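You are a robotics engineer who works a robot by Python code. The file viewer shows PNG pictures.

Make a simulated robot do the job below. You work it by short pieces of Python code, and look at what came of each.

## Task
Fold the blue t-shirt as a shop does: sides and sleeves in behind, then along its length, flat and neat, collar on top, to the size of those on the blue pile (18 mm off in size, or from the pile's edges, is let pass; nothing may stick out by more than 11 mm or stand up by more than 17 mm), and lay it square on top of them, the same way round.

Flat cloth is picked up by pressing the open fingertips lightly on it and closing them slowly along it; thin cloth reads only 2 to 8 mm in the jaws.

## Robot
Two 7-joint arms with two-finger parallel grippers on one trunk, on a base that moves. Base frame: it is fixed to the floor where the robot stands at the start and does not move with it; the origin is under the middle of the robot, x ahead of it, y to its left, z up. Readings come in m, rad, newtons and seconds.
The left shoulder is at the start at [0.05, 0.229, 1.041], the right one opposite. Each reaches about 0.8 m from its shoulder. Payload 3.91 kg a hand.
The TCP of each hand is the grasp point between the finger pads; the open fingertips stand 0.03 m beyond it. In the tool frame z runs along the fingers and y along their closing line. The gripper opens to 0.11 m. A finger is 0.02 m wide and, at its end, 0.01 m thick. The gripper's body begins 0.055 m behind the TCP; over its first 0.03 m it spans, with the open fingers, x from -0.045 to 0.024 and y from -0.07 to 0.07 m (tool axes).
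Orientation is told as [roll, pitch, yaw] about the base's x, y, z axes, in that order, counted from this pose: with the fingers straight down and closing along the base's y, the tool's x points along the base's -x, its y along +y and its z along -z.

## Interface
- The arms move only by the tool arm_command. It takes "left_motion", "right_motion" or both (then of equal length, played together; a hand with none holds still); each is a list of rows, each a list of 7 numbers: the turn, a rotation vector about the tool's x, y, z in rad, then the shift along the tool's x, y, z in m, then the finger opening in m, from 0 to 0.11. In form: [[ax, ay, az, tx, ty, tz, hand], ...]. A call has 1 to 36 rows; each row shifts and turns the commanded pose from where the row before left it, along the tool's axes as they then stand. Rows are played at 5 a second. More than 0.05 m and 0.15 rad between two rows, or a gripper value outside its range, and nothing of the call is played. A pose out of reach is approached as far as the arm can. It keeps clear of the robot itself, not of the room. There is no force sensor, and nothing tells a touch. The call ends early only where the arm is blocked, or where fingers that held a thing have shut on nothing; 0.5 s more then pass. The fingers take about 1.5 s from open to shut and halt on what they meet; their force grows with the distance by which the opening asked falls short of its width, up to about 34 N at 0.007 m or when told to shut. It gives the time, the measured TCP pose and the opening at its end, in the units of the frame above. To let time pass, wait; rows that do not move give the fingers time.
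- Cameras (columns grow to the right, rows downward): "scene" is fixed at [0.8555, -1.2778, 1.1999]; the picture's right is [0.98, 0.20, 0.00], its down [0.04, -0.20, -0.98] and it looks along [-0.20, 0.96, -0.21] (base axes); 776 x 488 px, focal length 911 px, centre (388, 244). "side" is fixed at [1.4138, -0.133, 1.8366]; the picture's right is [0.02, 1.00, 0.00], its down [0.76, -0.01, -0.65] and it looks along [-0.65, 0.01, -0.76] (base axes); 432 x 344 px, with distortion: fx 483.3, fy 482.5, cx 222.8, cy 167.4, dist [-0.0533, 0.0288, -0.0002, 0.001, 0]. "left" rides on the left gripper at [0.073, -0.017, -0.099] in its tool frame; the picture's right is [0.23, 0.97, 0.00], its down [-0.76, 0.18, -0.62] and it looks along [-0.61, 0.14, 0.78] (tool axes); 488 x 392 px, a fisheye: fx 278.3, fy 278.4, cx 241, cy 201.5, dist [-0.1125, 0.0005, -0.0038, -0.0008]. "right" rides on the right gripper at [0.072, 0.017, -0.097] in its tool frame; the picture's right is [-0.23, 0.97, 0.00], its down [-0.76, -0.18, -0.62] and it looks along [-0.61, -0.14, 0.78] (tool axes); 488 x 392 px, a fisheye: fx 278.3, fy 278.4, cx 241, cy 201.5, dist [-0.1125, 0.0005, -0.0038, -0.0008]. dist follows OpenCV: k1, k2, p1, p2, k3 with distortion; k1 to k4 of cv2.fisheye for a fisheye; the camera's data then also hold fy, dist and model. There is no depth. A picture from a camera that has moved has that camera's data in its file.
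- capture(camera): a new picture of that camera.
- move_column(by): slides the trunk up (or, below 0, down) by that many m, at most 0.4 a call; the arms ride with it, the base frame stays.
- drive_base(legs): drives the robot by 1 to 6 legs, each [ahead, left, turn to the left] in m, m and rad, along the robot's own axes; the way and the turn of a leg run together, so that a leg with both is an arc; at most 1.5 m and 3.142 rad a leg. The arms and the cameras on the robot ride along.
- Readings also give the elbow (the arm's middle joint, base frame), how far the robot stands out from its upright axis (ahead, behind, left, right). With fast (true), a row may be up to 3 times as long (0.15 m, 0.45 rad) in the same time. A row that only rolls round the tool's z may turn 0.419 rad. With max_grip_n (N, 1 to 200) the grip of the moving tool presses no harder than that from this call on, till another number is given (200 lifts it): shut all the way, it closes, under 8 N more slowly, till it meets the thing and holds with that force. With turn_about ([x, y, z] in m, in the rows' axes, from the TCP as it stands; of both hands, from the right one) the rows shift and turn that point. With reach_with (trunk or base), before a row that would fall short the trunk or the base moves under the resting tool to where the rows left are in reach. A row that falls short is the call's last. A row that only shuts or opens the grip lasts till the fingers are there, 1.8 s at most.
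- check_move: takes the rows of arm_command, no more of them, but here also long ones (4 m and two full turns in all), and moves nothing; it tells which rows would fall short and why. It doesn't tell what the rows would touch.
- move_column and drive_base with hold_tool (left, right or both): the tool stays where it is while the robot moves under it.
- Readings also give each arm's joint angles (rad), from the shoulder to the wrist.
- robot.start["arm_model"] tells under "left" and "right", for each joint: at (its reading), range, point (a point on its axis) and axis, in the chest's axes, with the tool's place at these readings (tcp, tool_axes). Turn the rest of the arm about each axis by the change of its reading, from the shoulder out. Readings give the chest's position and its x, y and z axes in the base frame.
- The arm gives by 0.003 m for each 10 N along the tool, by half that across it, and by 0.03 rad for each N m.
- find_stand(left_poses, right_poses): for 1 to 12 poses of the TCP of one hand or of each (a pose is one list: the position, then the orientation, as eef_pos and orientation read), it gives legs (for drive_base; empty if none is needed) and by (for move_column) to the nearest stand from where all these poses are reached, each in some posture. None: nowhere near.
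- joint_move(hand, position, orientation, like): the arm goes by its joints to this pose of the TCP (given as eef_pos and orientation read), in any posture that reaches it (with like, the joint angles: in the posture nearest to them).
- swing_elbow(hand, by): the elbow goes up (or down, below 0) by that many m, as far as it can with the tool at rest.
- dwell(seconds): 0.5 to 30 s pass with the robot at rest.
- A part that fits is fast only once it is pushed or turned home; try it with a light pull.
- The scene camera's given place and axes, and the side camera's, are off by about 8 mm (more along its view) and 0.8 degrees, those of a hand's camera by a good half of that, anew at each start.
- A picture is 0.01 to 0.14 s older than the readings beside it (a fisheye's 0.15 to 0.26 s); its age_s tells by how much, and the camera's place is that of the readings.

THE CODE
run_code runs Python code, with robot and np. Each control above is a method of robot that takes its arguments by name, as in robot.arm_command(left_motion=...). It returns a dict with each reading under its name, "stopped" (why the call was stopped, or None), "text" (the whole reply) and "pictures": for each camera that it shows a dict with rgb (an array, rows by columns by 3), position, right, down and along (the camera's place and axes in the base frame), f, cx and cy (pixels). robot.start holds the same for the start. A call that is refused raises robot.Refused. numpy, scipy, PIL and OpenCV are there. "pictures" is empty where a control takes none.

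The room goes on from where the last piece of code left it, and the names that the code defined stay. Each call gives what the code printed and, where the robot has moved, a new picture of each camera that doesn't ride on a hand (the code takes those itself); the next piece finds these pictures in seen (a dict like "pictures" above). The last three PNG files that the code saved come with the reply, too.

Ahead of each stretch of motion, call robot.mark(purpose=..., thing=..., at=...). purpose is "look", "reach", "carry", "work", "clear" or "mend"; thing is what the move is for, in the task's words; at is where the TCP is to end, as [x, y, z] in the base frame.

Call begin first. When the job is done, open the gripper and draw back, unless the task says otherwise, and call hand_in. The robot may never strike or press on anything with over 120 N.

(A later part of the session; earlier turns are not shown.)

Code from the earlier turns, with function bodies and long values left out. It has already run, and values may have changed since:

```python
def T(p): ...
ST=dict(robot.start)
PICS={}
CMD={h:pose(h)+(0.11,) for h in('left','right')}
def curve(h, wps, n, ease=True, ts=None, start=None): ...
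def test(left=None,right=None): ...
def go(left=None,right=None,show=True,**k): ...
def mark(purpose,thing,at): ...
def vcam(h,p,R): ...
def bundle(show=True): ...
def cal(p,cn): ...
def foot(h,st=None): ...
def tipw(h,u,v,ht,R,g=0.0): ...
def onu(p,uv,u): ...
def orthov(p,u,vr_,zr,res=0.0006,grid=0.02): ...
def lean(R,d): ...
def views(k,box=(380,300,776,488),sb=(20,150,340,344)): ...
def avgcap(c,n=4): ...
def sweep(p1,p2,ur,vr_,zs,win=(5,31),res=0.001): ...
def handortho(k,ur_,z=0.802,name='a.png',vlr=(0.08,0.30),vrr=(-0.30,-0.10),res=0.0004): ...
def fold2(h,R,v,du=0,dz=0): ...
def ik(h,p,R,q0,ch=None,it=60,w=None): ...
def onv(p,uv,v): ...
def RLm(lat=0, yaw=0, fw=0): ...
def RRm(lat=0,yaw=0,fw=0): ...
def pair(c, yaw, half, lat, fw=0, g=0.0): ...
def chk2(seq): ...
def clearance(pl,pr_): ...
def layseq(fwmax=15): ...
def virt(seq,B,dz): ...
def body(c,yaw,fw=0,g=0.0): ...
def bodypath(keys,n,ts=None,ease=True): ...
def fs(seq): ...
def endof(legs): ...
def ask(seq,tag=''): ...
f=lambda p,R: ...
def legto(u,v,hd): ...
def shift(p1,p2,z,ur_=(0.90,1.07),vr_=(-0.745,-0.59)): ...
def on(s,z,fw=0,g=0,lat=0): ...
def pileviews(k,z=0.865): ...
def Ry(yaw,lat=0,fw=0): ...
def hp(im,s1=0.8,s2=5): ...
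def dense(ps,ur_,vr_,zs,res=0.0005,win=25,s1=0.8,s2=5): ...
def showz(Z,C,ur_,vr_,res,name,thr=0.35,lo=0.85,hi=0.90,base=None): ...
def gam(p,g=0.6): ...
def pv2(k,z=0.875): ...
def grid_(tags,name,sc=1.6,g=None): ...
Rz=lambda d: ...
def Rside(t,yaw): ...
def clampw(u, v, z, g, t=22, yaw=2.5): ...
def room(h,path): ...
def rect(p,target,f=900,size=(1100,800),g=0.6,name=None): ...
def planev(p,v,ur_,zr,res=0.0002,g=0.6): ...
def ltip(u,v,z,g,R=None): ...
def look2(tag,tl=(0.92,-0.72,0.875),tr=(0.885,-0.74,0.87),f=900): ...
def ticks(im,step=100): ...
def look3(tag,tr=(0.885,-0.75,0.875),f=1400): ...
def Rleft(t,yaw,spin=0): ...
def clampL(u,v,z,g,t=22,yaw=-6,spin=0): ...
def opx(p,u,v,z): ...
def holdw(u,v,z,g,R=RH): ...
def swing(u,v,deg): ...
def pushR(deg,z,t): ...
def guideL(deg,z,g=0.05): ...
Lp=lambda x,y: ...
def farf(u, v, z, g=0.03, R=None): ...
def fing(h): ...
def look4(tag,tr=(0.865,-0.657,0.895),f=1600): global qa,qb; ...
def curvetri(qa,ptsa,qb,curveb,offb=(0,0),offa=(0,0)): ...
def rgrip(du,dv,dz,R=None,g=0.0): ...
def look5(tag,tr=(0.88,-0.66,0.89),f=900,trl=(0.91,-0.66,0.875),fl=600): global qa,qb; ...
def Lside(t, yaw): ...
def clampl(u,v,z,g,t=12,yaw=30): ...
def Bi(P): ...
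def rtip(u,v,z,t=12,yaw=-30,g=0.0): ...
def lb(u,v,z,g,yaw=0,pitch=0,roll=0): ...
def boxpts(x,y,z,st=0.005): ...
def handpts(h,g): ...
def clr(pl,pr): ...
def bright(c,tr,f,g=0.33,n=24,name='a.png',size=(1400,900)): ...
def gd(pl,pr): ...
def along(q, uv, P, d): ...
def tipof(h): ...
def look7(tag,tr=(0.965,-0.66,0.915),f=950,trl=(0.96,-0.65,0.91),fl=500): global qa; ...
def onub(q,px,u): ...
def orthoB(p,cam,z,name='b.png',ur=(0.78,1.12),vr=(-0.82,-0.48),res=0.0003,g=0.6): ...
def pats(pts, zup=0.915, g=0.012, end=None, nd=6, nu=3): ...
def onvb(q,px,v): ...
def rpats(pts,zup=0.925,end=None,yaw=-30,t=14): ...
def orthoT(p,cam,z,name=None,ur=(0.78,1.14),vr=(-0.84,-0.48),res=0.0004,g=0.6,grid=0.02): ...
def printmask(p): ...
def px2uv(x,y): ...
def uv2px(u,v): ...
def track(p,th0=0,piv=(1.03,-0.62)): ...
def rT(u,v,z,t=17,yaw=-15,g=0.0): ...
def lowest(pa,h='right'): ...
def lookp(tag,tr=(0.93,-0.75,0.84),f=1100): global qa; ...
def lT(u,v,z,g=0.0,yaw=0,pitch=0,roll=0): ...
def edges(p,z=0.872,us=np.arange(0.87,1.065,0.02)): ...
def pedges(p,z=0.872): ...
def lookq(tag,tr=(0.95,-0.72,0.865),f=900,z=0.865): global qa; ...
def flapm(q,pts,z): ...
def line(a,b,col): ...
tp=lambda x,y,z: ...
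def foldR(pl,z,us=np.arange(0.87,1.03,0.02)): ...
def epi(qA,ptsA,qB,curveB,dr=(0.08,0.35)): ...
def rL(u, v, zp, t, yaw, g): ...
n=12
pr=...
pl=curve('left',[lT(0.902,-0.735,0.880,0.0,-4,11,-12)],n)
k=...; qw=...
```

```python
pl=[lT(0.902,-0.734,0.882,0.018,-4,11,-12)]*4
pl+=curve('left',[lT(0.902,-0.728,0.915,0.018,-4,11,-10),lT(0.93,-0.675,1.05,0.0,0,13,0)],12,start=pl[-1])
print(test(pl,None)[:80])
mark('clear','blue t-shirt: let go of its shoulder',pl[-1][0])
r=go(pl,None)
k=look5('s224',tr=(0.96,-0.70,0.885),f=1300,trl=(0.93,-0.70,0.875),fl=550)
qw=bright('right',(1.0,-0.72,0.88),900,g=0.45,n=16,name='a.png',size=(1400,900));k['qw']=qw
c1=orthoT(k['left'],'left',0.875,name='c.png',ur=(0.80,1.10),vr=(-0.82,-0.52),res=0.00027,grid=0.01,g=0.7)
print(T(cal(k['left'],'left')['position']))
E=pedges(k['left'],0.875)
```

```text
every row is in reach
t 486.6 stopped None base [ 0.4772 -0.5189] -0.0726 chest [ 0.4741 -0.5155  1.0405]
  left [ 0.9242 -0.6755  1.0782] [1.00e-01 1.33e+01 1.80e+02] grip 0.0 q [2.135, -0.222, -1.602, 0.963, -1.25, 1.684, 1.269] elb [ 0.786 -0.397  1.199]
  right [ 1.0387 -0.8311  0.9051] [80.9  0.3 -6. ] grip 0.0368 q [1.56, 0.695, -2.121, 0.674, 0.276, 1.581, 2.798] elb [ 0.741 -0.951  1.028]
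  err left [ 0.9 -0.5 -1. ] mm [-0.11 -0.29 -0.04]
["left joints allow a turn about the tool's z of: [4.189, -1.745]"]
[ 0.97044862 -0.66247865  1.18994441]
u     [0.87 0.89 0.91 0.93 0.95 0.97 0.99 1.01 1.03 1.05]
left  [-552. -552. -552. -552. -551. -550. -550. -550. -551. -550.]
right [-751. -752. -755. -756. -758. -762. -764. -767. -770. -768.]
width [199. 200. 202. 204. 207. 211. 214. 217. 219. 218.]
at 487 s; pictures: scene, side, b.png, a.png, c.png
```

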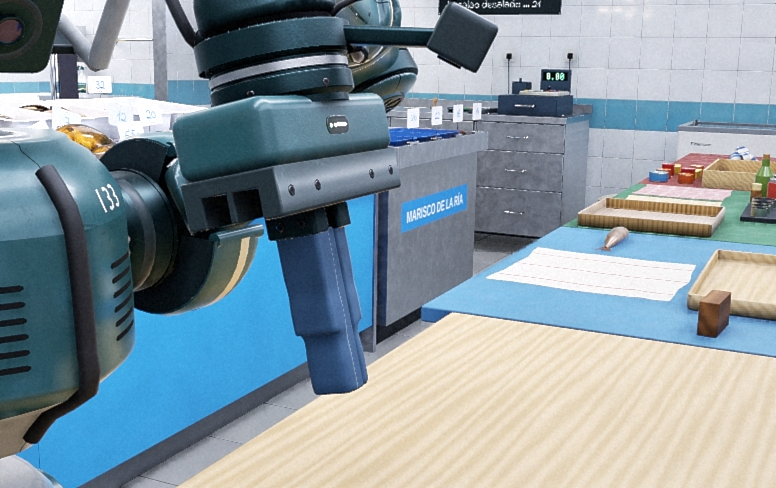

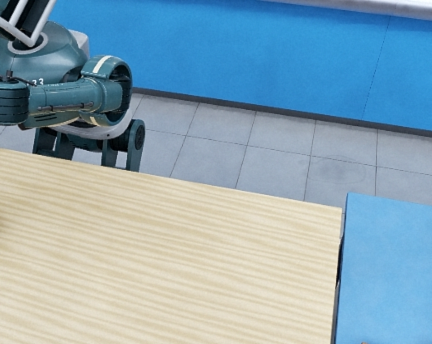

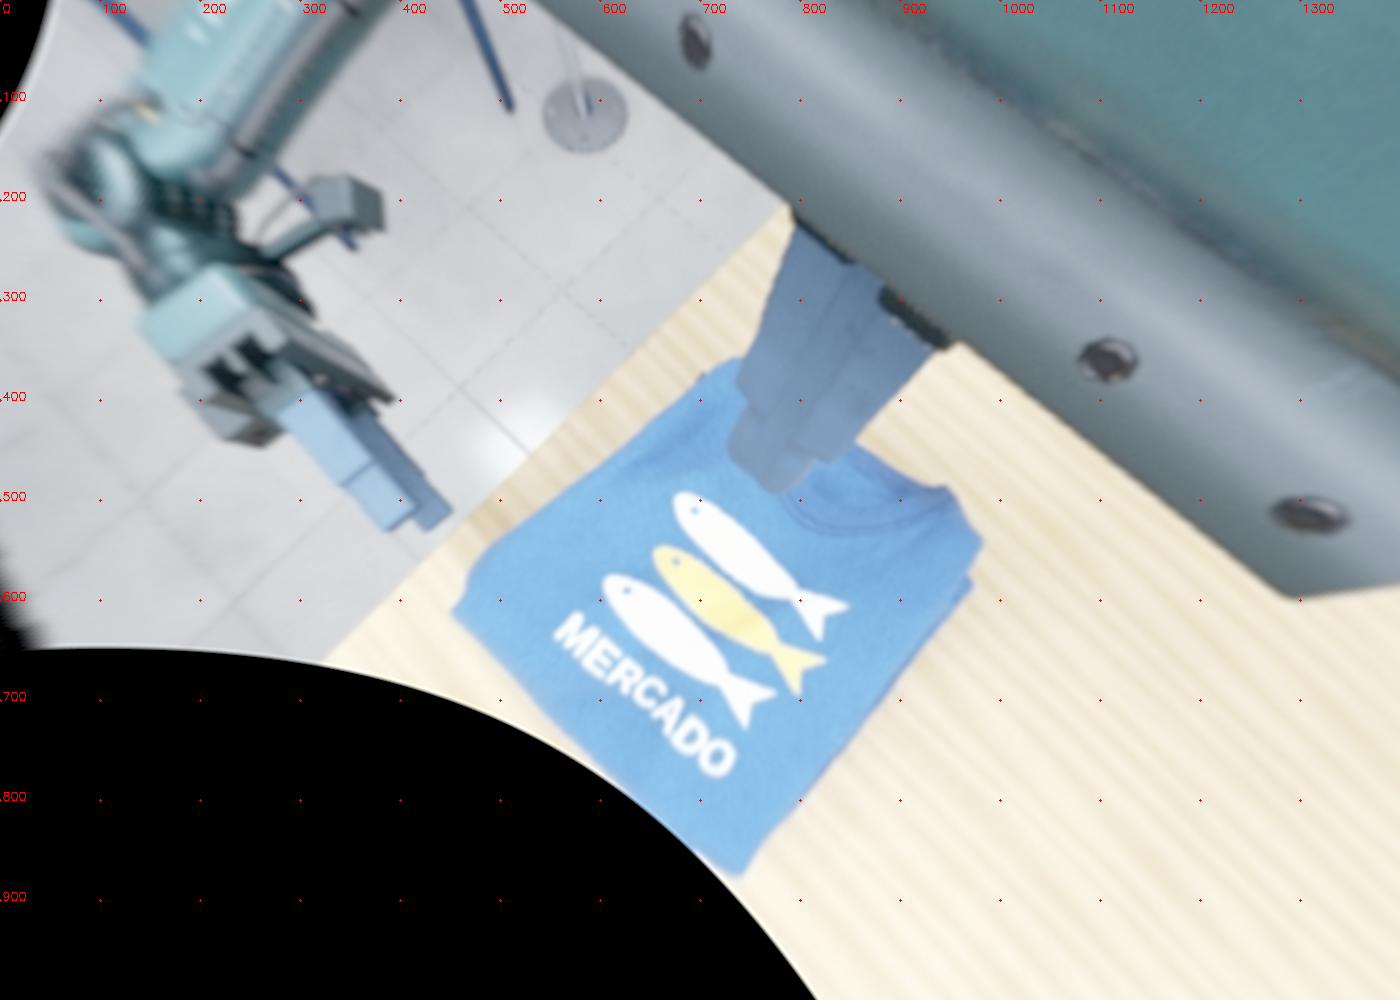

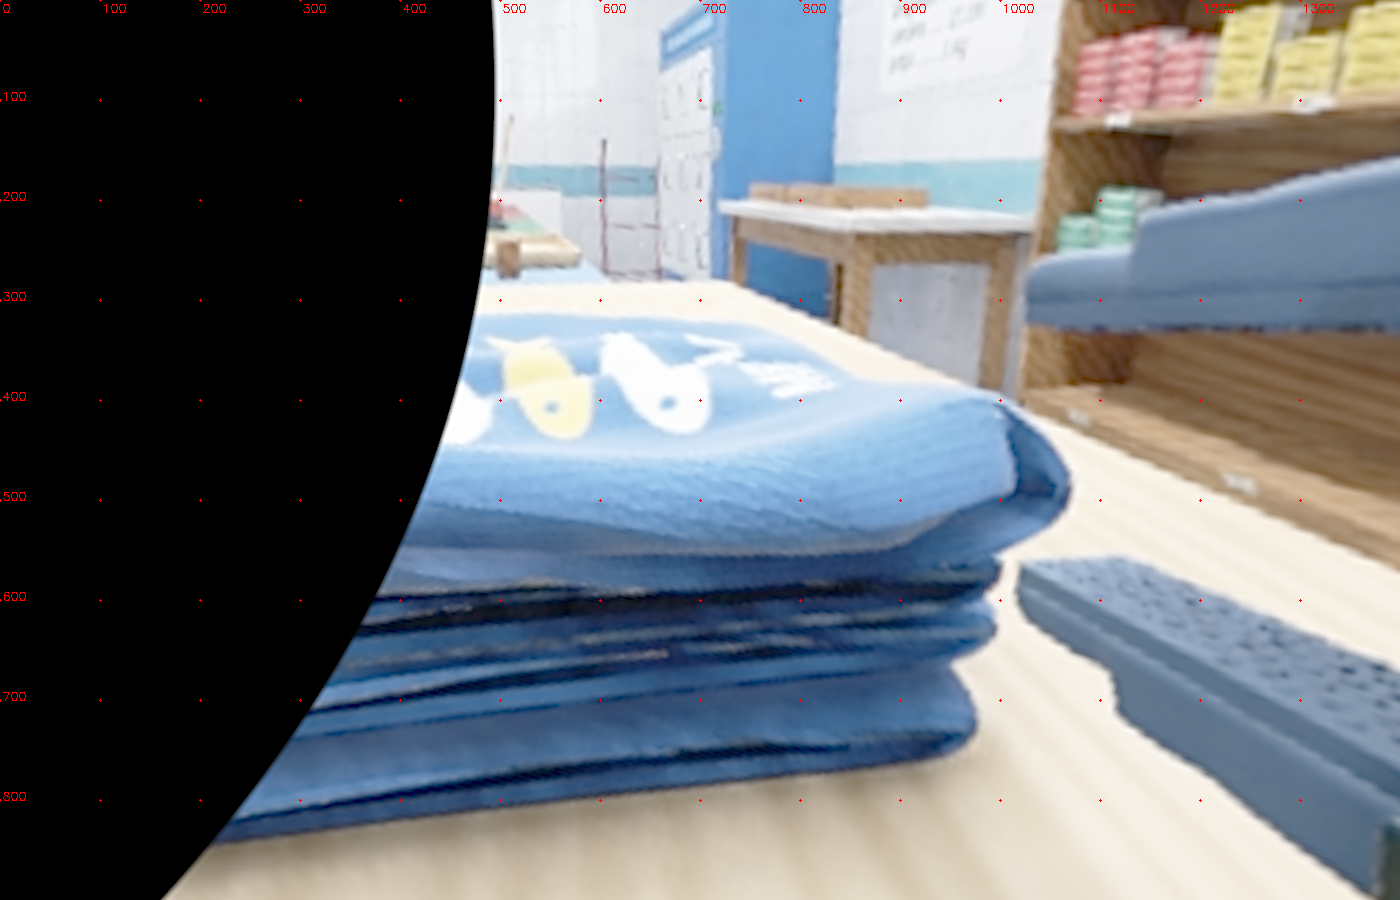

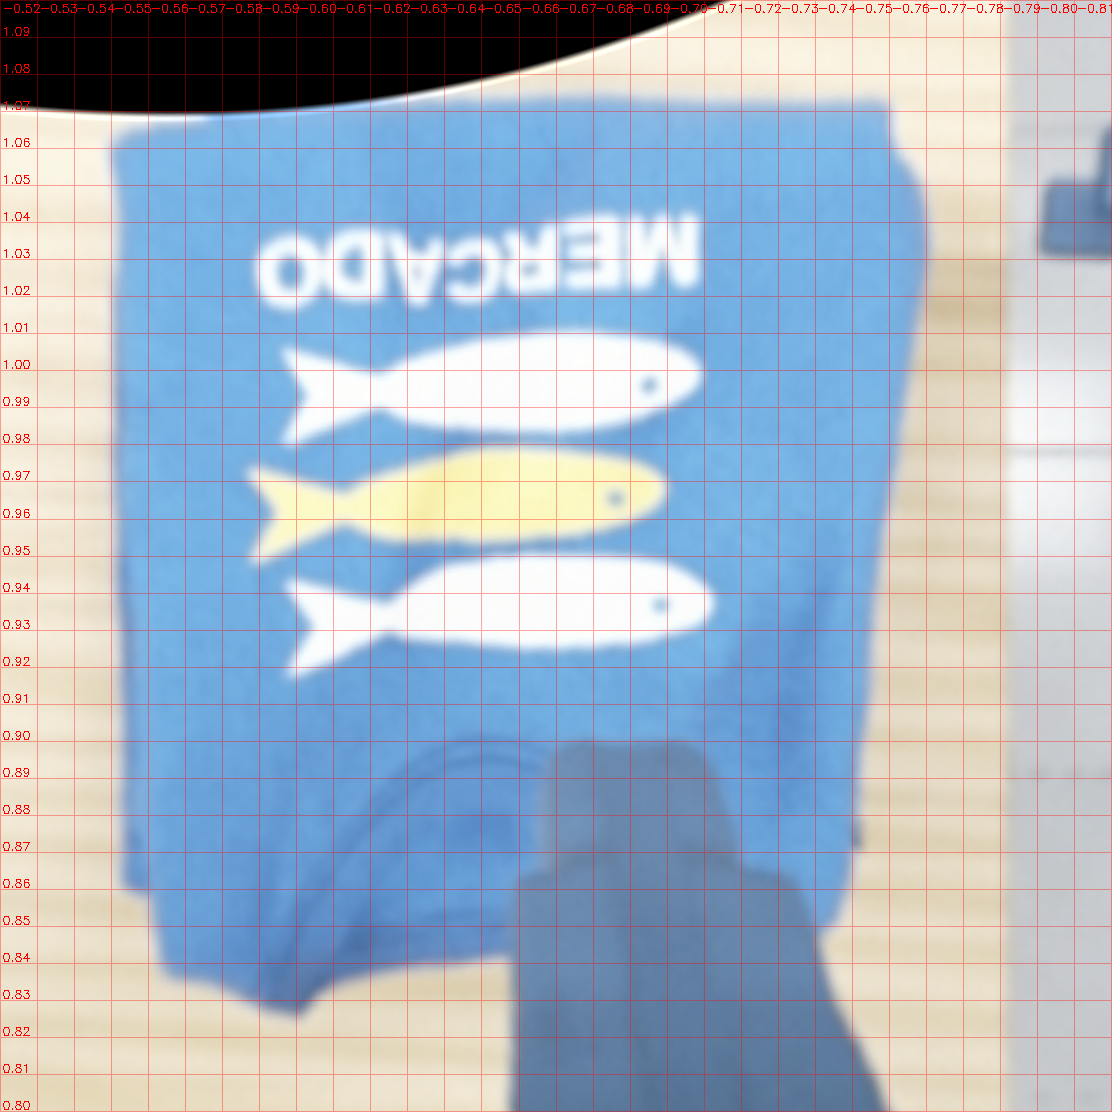

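```python
for px in [(850,552),(850,520),(700,552),(700,520),(950,520),(950,480)]:
    print(px,[onv(qw,px,v).round(3).ravel() for v in (-0.757,-0.768)])
pr=curve('right',[rL(1.028,-0.778,0.8785,9,-4,0.036)],4)
pr+=curve('right',[rL(1.028,-0.747,0.8785,9,-4,0.036)],8,start=pr[-1])
print(test(None,pr)[:80],lowest(pr))
mark('mend','blue t-shirt: tuck in its right edge',pr[-1][0])
r=go(None,pr)
k=look5('s225',tr=(0.96,-0.70,0.885),f=1300,trl=(0.93,-0.70,0.875),fl=550)
qw=bright('right',(1.02,-0.74,0.88),900,g=0.45,n=16,name='a.png',size=(1400,900));k['qw']=qw
c1=orthoT(k['left'],'left',0.88,name='c.png',ur=(0.80,1.10),vr=(-0.82,-0.52),res=0.00027,grid=0.01,g=0.7)
E=pedges(k['left'],0.88)
```

```text
(850, 552) [array([ 1.024, -0.757,  0.866]), array([ 1.019, -0.768,  0.872])]
(850, 520) [array([ 1.023, -0.757,  0.874]), array([ 1.019, -0.768,  0.878])]
(700, 552) [array([ 0.991, -0.757,  0.87 ]), array([ 0.988, -0.768,  0.875])]
(700, 520) [array([ 0.991, -0.757,  0.877]), array([ 0.988, -0.768,  0.881])]
(950, 520) [array([ 1.047, -0.757,  0.872]), array([ 1.04 , -0.768,  0.876])]
(950, 480) [array([ 1.046, -0.757,  0.881]), array([ 1.04 , -0.768,  0.885])]
every row is in reach [0.865, 0.864, 0.863, 0.862, 0.862, 0.862, 0.862, 0.862, 0.862, 0.862, 0.862, 0.856]
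t 489.3 stopped None base [ 0.4772 -0.5189] -0.0726 chest [ 0.4739 -0.5155  1.0426]
  left [ 0.924  -0.6758  1.0778] [  0.   13.3 180. ] grip 0.0 q [2.131, -0.22, -1.604, 0.97, -1.251, 1.681, 1.272] elb [ 0.787 -0.397  1.2  ]
  right [ 1.0276 -0.773   0.9013] [80.9  0.3 -3.9] grip 0.0368 q [1.62, 0.719, -2.149, 0.939, 0.276, 1.396, 2.758] elb [ 0.736 -0.957  1.043]
  err right [1.5 0.7 0.3] mm [-0.08  0.29  0.13]
["right joints allow a turn about the tool's z of: [0.349, -6.109]"]
u     [0.87 0.89 0.91 0.93 0.95 0.97 0.99 1.01 1.03 1.05]
left  [-555. -555. -555. -554. -554. -553. -553. -553. -554. -552.]
right [-750. -752. -753. -754. -754. -754. -752. -751. -840. -758.]
width [195. 196. 198. 199. 200. 200. 200. 198. 286. 206.]
at 489 s; pictures: scene, side, b.png, a.png, c.png
```

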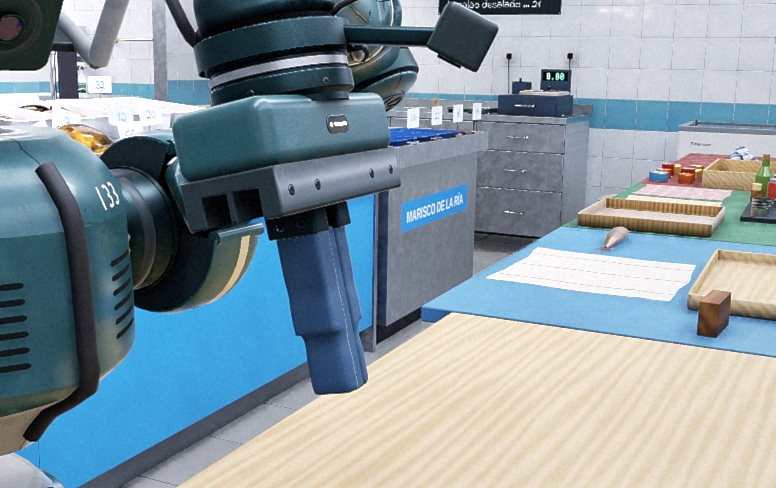

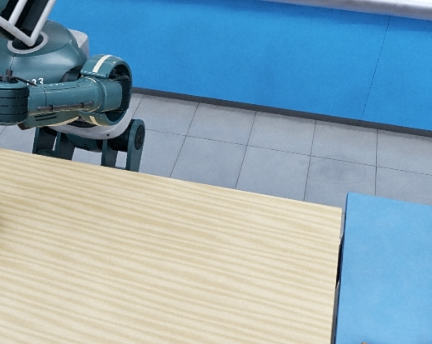

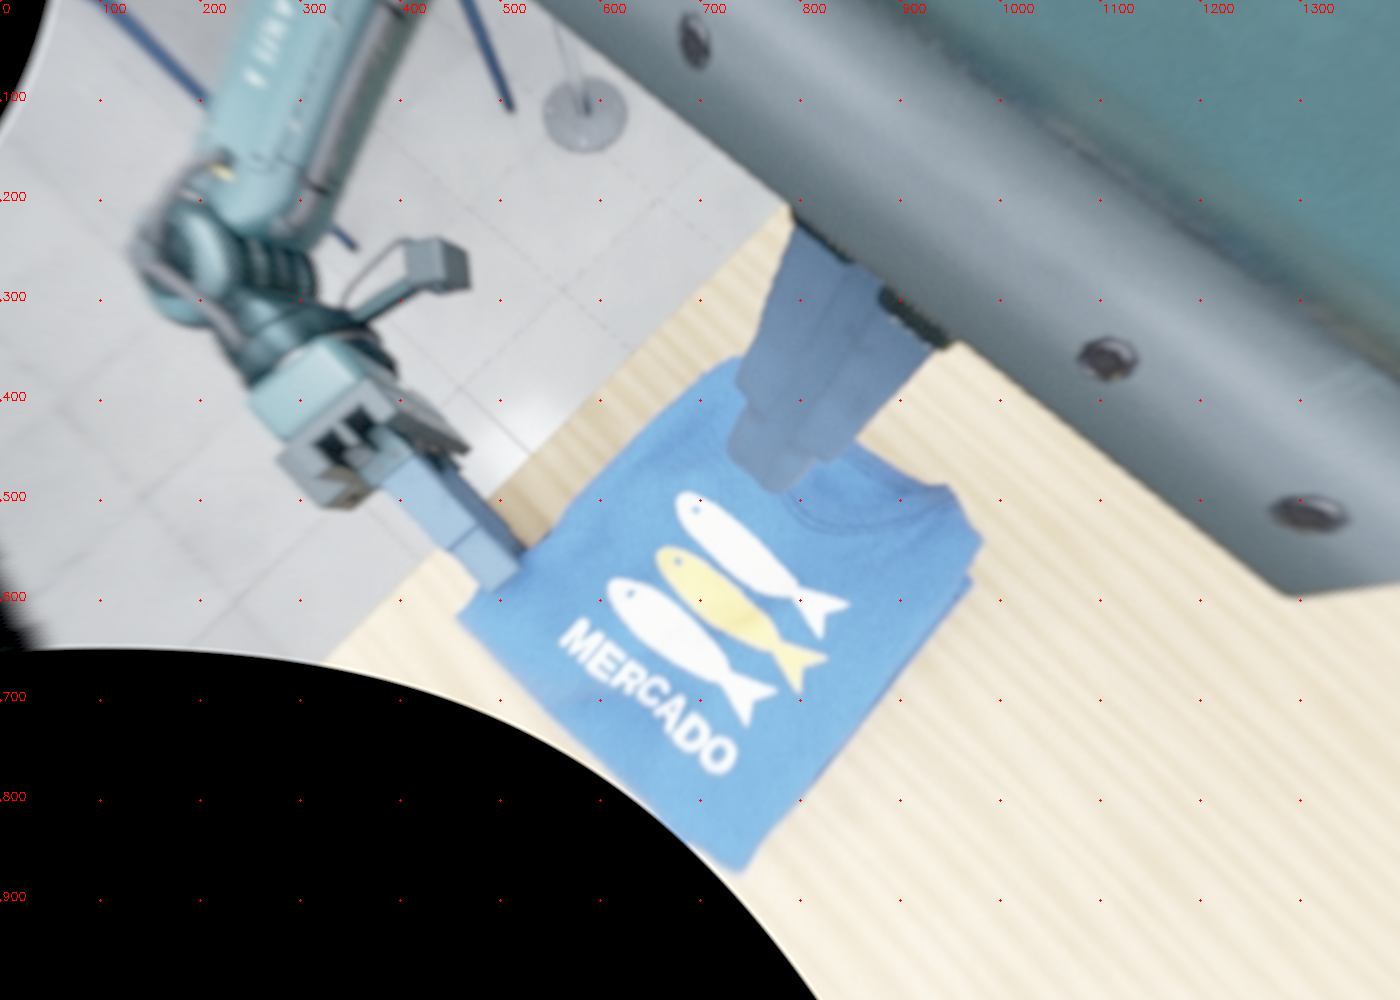

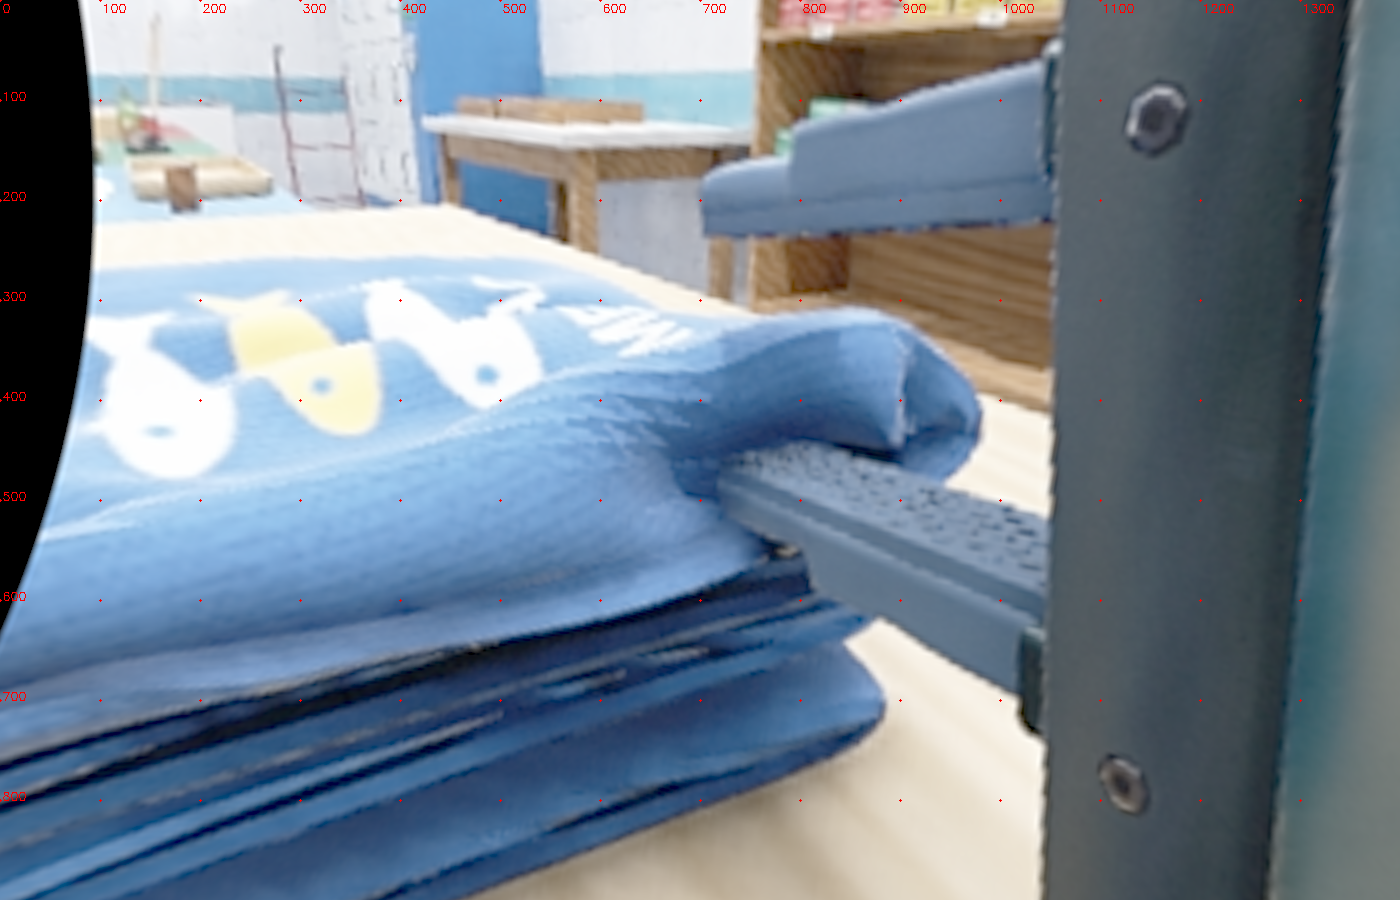

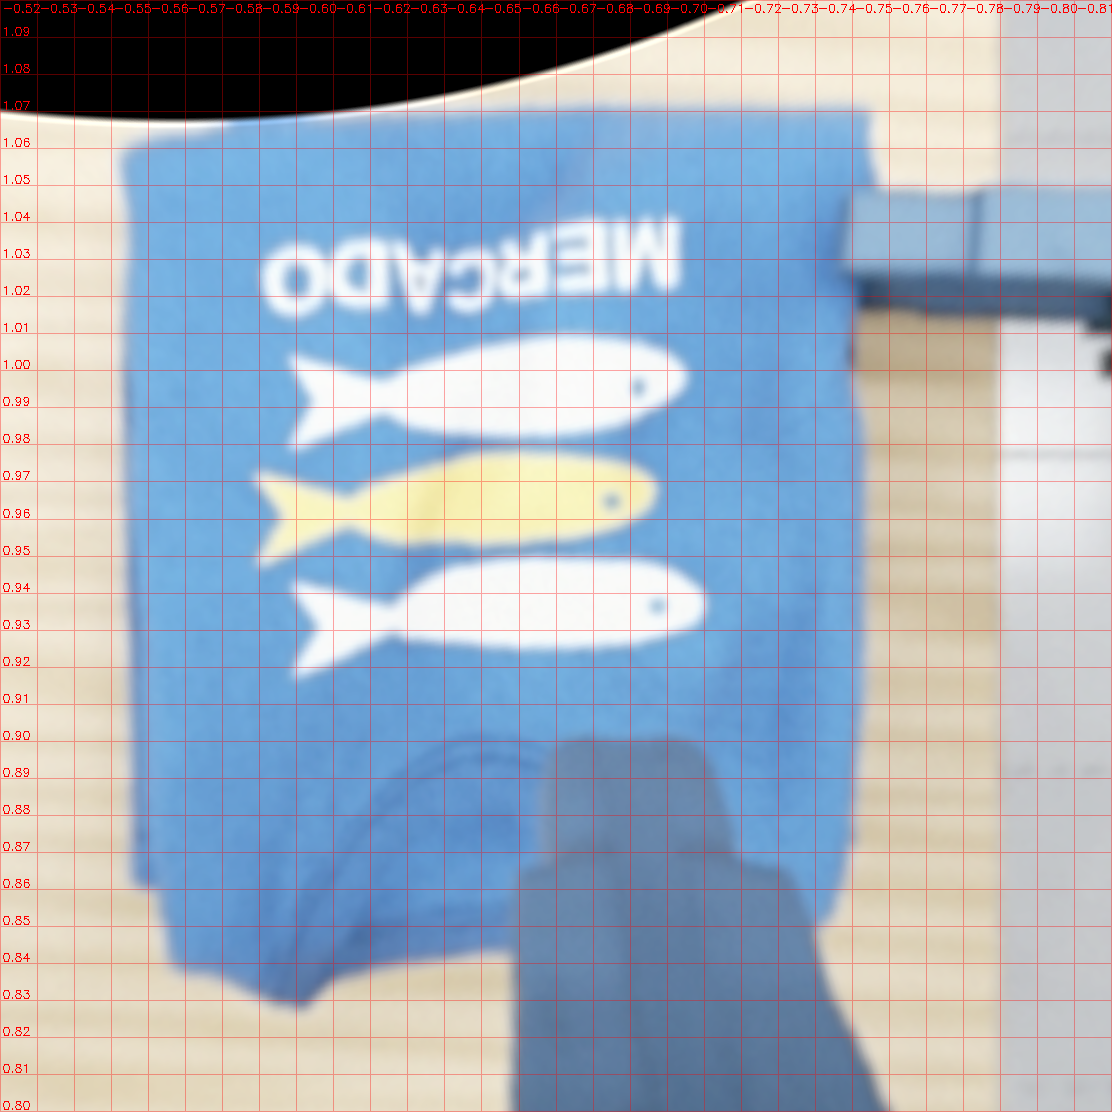

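```python
for pitch,roll,yaw in [(15,-15,0),(20,-20,0),(25,-20,0),(25,-25,0),(30,-25,0),(20,-30,0),(25,-25,-20),(20,-20,-20)]:
    out=[]
    for (u,v) in [(1.025,-0.722),(1.05,-0.72),(0.99,-0.728)]:
        pl=curve('left',[lT(u,v,0.92,0,yaw,pitch,roll),lT(u,v,0.871,0,yaw,pitch,roll)],12)
        t=test(pl,None);out.append((t.startswith('every'),min(clr(pl,[CMD['right']]*12))))
    a=lT(1.025,-0.722,0.871,0,yaw,pitch,roll);P=a[0]+handpts('left',0)@a[1].T
    print(pitch,roll,yaw,out,P[:,2].min().round(4),P[P[:,2]<0.93][:,1].min().round(3))
```

```text
15 -15 0 [(True, 0.004), (True, 0.007), (True, 0.02)] 0.8659 -0.737
20 -20 0 [(True, 0.006), (True, 0.008), (True, 0.02)] 0.8644 -0.735
25 -20 0 [(True, 0.006), (True, 0.008), (True, 0.02)] 0.8636 -0.736
25 -25 0 [(True, 0.008), (True, 0.009), (True, 0.02)] 0.8629 -0.734
30 -25 0 [(True, 0.008), (True, 0.01), (True, 0.02)] 0.8622 -0.734
20 -30 0 [(True, 0.008), (True, 0.011), (True, 0.02)] 0.863 -0.732
25 -25 -20 [(True, 0.009), (True, 0.013), (True, 0.022)] 0.8629 -0.732
20 -20 -20 [(True, 0.007), (True, 0.012), (True, 0.022)] 0.8644 -0.733
at 489 s; pictures: scene, side
```

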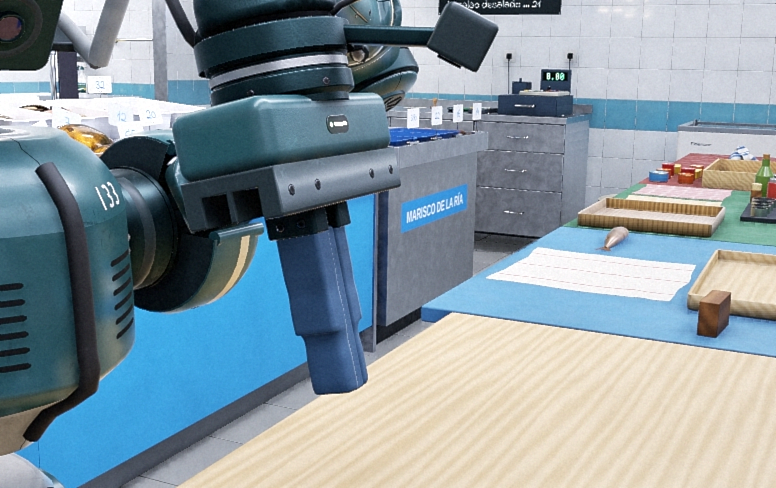

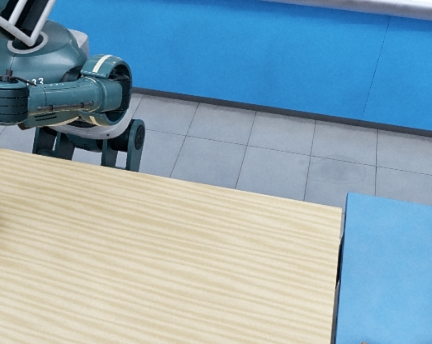

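```python
pl=curve('left',[lT(1.005,-0.705,0.94,0,-5,20,-25),lT(1.02,-0.717,0.905,0,-5,20,-25),lT(1.021,-0.717,0.875,0,-5,20,-25)],14)
print(test(pl,None)[:80],clr(pl,[CMD['right']]*len(pl)))
mark('work','blue t-shirt: press its tucked edge flat',pl[-1][0])
r=go(pl,None)
k=look5('s226',tr=(0.96,-0.70,0.885),f=1300,trl=(1.02,-0.73,0.875),fl=600)
qw=bright('right',(1.02,-0.74,0.88),900,g=0.45,n=16,name='a.png',size=(1400,900));k['qw']=qw
print(tipof('left'))
```

```text
every row is in reach [0.152, 0.142, 0.128, 0.114, 0.099, 0.084, 0.068, 0.053, 0.038, 0.023, 0.015, 0.014, 0.016, 0.018]
t 492.6 stopped None base [ 0.4772 -0.5189] -0.0726 chest [ 0.4739 -0.5155  1.0415]
  left [ 1.0134 -0.7046  0.8995] [  26.1   18.4 -176.5] grip 0.0 q [1.735, -0.042, -1.752, 1.164, -1.548, 0.948, 1.316] elb [ 0.843 -0.346  1.088]
  right [ 1.0275 -0.7733  0.9012] [80.9  0.3 -3.9] grip 0.0368 q [1.621, 0.721, -2.149, 0.941, 0.276, 1.396, 2.759] elb [ 0.736 -0.958  1.043]
  err left [ 1.6 -0.3 -1. ] mm [ 0.27 -0.32 -0.12]
["left joints allow a turn about the tool's z of: [4.189, -1.745]"]
[ 1.02268496 -0.71722626  0.87394118]
at 493 s; pictures: scene, side, b.png, a.png
```

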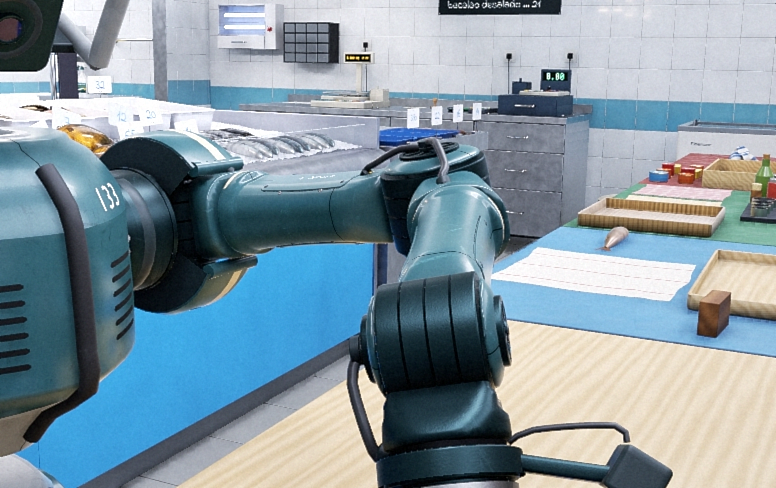

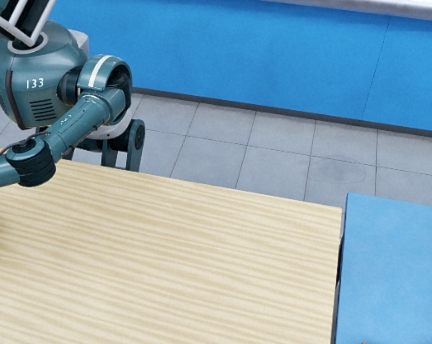

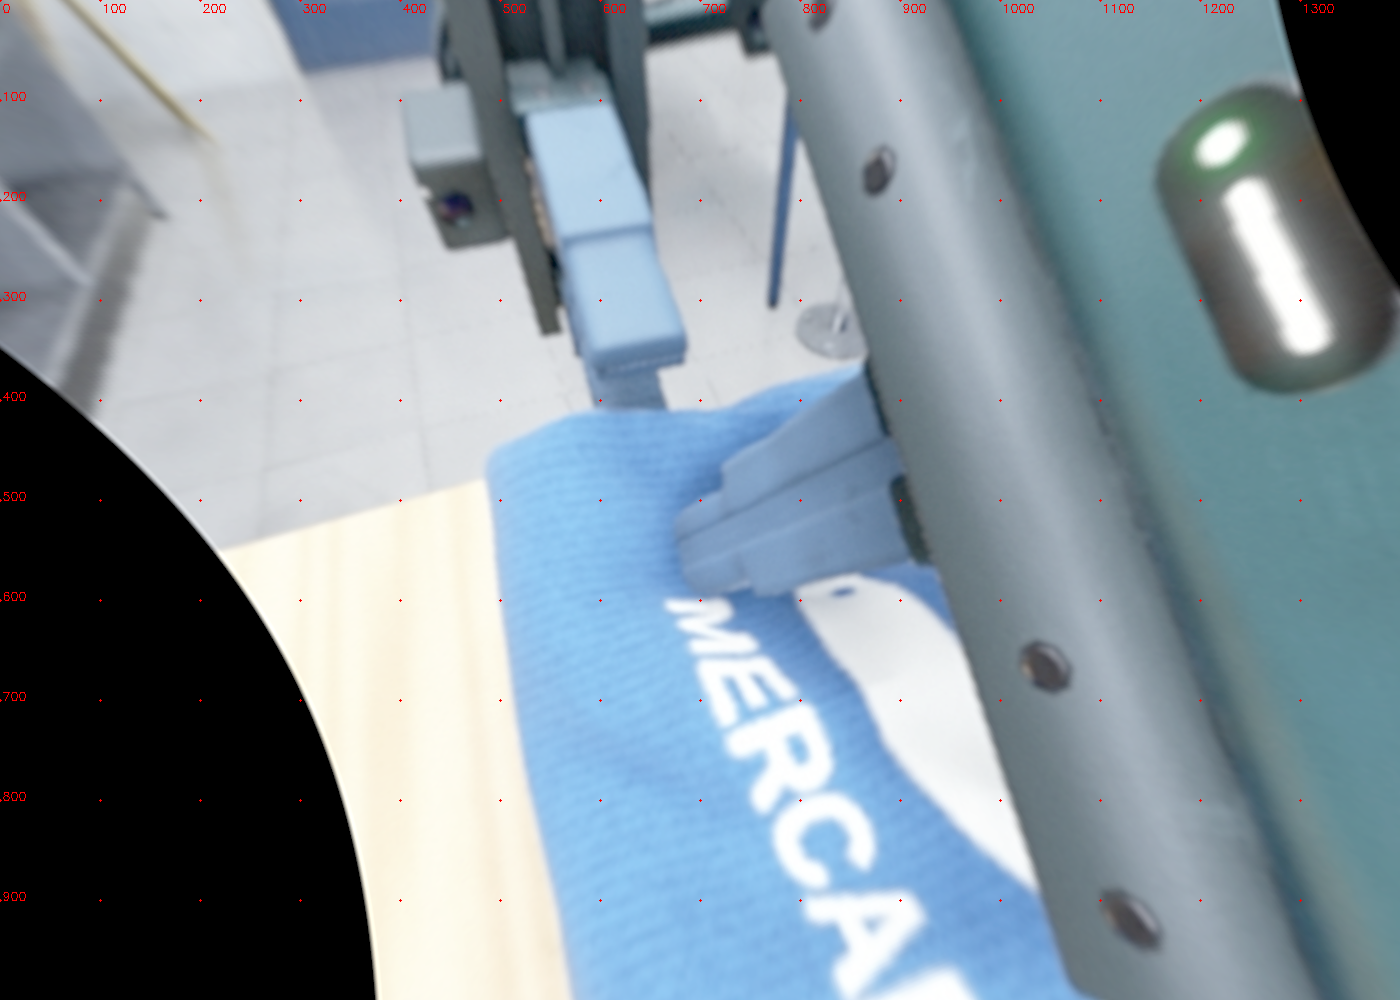

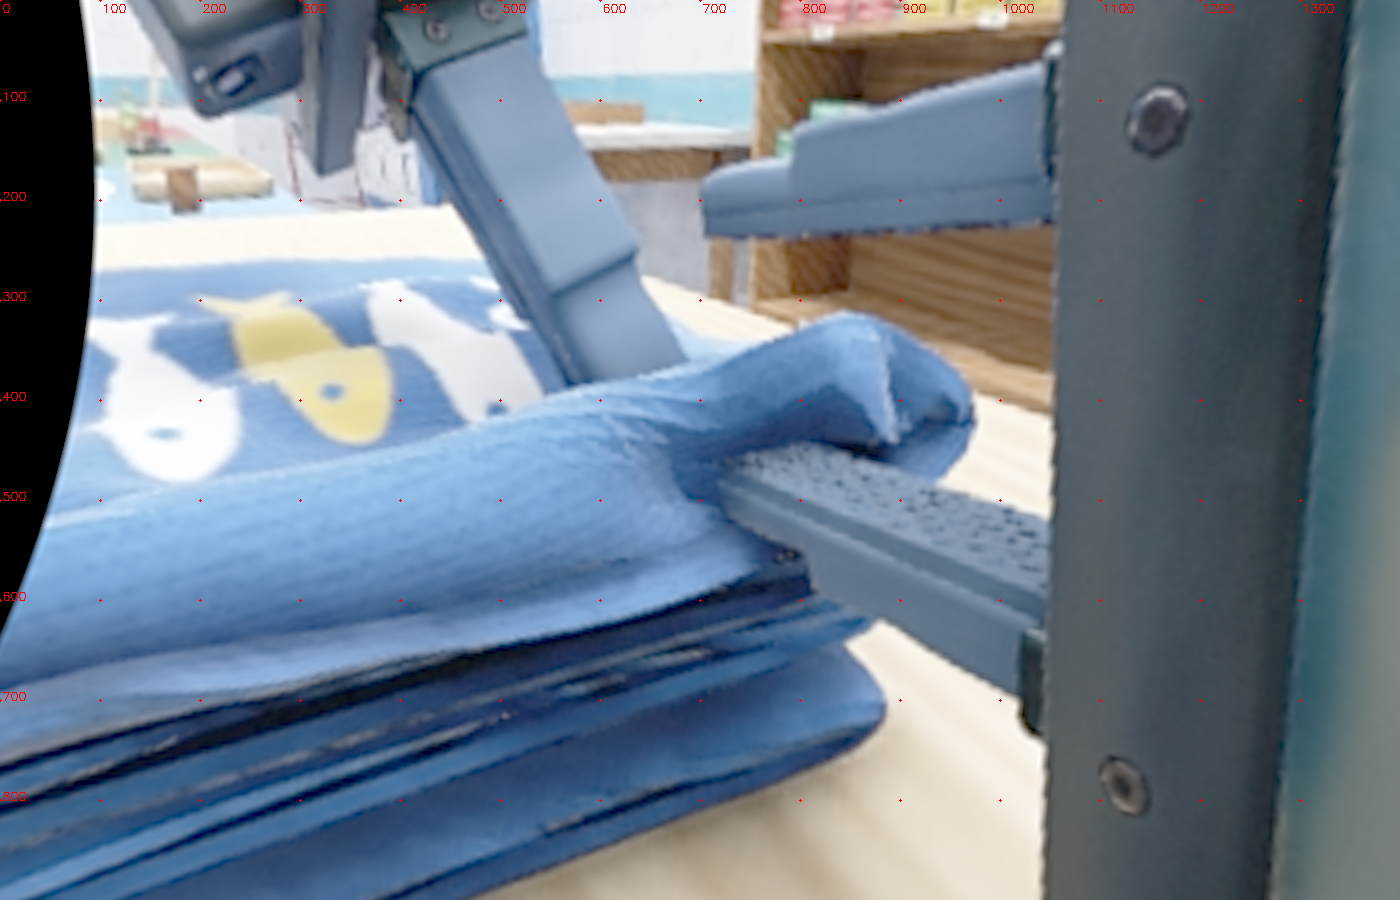

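```python
print('clock',ST['clock'],'left tip',tipof('left').round(4),'right tip',tipof('right').round(4),ST['left_grip_width'],ST['right_grip_width'])
print({h:(CMD[h][0].round(4),CMD[h][2]) for h in CMD}, list(PICS.keys())[-3:])
k=look5('s226b',tr=(0.96,-0.70,0.885),f=1300,trl=(1.02,-0.73,0.875),fl=600)
print(T(cal(k['right'],'right')['position']),T(cal(PICS['s226']['right'],'right')['position']))
print(T(cal(k['left'],'left')['position']),T(cal(PICS['s226']['left'],'left')['position']))
qw=bright('right',(1.02,-0.74,0.88),900,g=0.45,n=16,name='a.png',size=(1400,900));k['qw']=qw
for px in [(500,410),(650,375),(850,315),(890,400),(972,410),(400,450)]:
    print(px,[onv(qw,px,v).round(3).ravel() for v in (-0.735,-0.745,-0.755)])
```

```text
clock 492.6 left tip [ 1.0227 -0.7172  0.8739] right tip [ 1.0295 -0.7437  0.8965] 0.0 0.0368
{'left': (array([ 1.0118, -0.7042,  0.9005]), np.float64(0.0)), 'right': (array([ 1.0261, -0.7737,  0.901 ]), np.float64(0.036))} ['s224', 's225', 's226']
[ 0.94255286 -0.86678048  0.93940924] [ 0.94255286 -0.86678048  0.93940924]
[ 1.05089293 -0.64741894  1.00063341] [ 1.05089293 -0.64741894  1.00063341]
(500, 410) [array([ 0.986, -0.735,  0.892]), array([ 0.983, -0.745,  0.896]), array([ 0.979, -0.755,  0.899])]
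(650, 375) [array([ 1.013, -0.735,  0.894]), array([ 1.008, -0.745,  0.897]), array([ 1.002, -0.755,  0.901])]
(850, 315) [array([ 1.057, -0.735,  0.899]), array([ 1.049, -0.745,  0.902]), array([ 1.04 , -0.755,  0.905])]
(890, 400) [array([ 1.07 , -0.735,  0.879]), array([ 1.06 , -0.745,  0.884]), array([ 1.05 , -0.755,  0.888])]
(972, 410) [array([ 1.095, -0.735,  0.872]), array([ 1.083, -0.745,  0.877]), array([ 1.072, -0.755,  0.883])]
(400, 450) [array([ 0.97 , -0.735,  0.889]), array([ 0.968, -0.745,  0.893]), array([ 0.966, -0.755,  0.896])]
at 493 s; pictures: b.png, a.png
```

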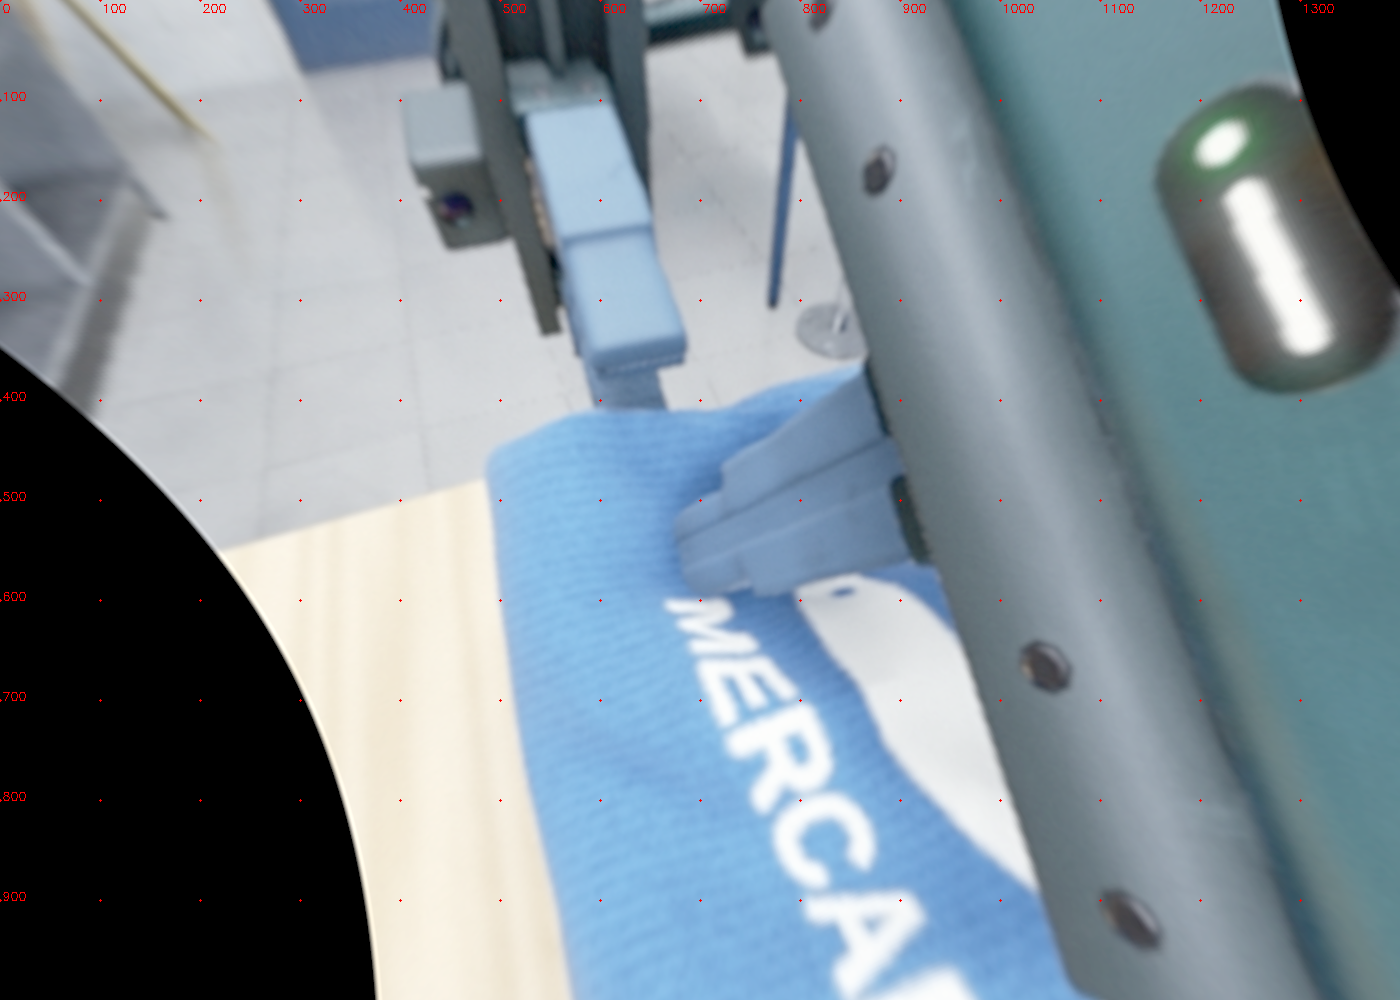

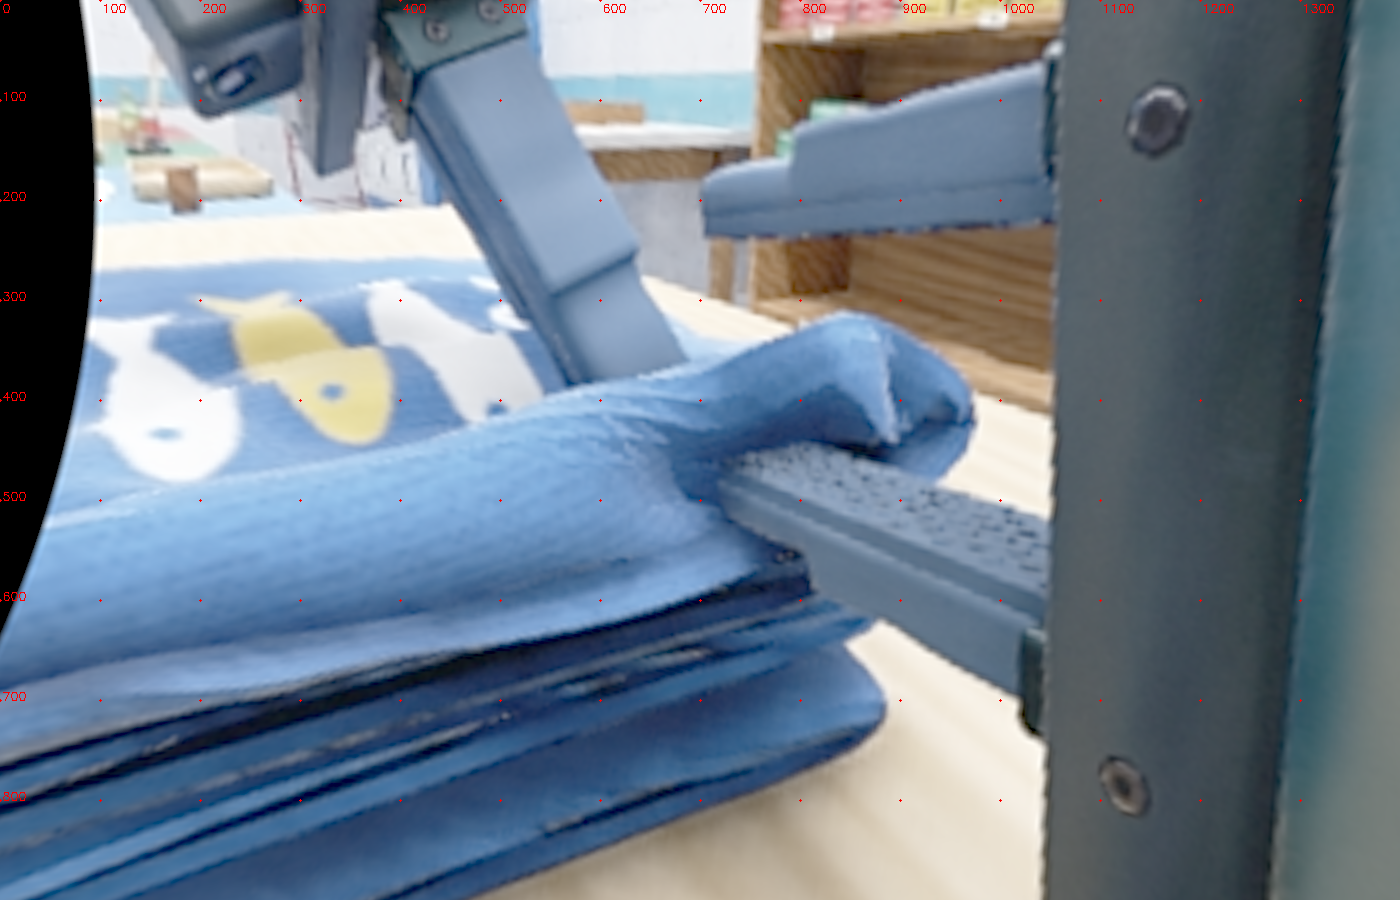

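```python
pr=curve('right',[rL(1.028,-0.772,0.882,10,-4,0.02),rT(1.027,-0.772,0.905,13,-4,0.0),rT(1.026,-0.744,0.914,14,-4,0.0)],10)
pr+=curve('right',[rT(1.026,-0.739,0.8815,14,-4,0.0)],6,start=pr[-1])
print(test(None,pr)[:80],clr([CMD['left']]*len(pr),pr),lowest(pr))
if test(None,pr).startswith('every') and min(clr([CMD['left']]*len(pr),pr))>0.007:
    mark('work','blue t-shirt: press its tucked edge flat',pr[-1][0])
    r=go(None,pr)
    k=look5('s227',tr=(0.96,-0.70,0.885),f=1300,trl=(1.02,-0.73,0.875),fl=600)
    qw=bright('right',(1.02,-0.74,0.88),900,g=0.45,n=16,name='a.png',size=(1400,900));k['qw']=qw
```

```text
every row is in reach [0.022, 0.031, 0.039, 0.042, 0.044, 0.045, 0.042, 0.035, 0.025, 0.02, 0.019, 0.016, 0.014, 0.012, 0.014, 0.013] [0.862, 0.862, 0.864, 0.868, 0.88, 0.891, 0.895, 0.898, 0.9, 0.897, 0.893, 0.881, 0.865, 0.859, 0.853, 0.849]
t 496.3 stopped None base [ 0.4772 -0.5189] -0.0726 chest [ 0.4739 -0.5156  1.0418]
  left [ 1.0136 -0.7044  0.8995] [  26.1   18.4 -176.5] grip 0.0 q [1.735, -0.042, -1.752, 1.164, -1.548, 0.948, 1.316] elb [ 0.843 -0.346  1.089]
  right [ 1.0248 -0.7685  0.8898] [76.1  0.2 -3.9] grip 0.0 q [1.658, 0.723, -2.19, 0.99, 0.225, 1.333, 2.763] elb [ 0.735 -0.958  1.051]
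  err right [ 0.9 -0.4  1. ] mm [0.1  0.17 0.12]
["right joints allow a turn about the tool's z of: [0.349, -6.283]"]
at 497 s; pictures: scene, side, b.png, a.png
```

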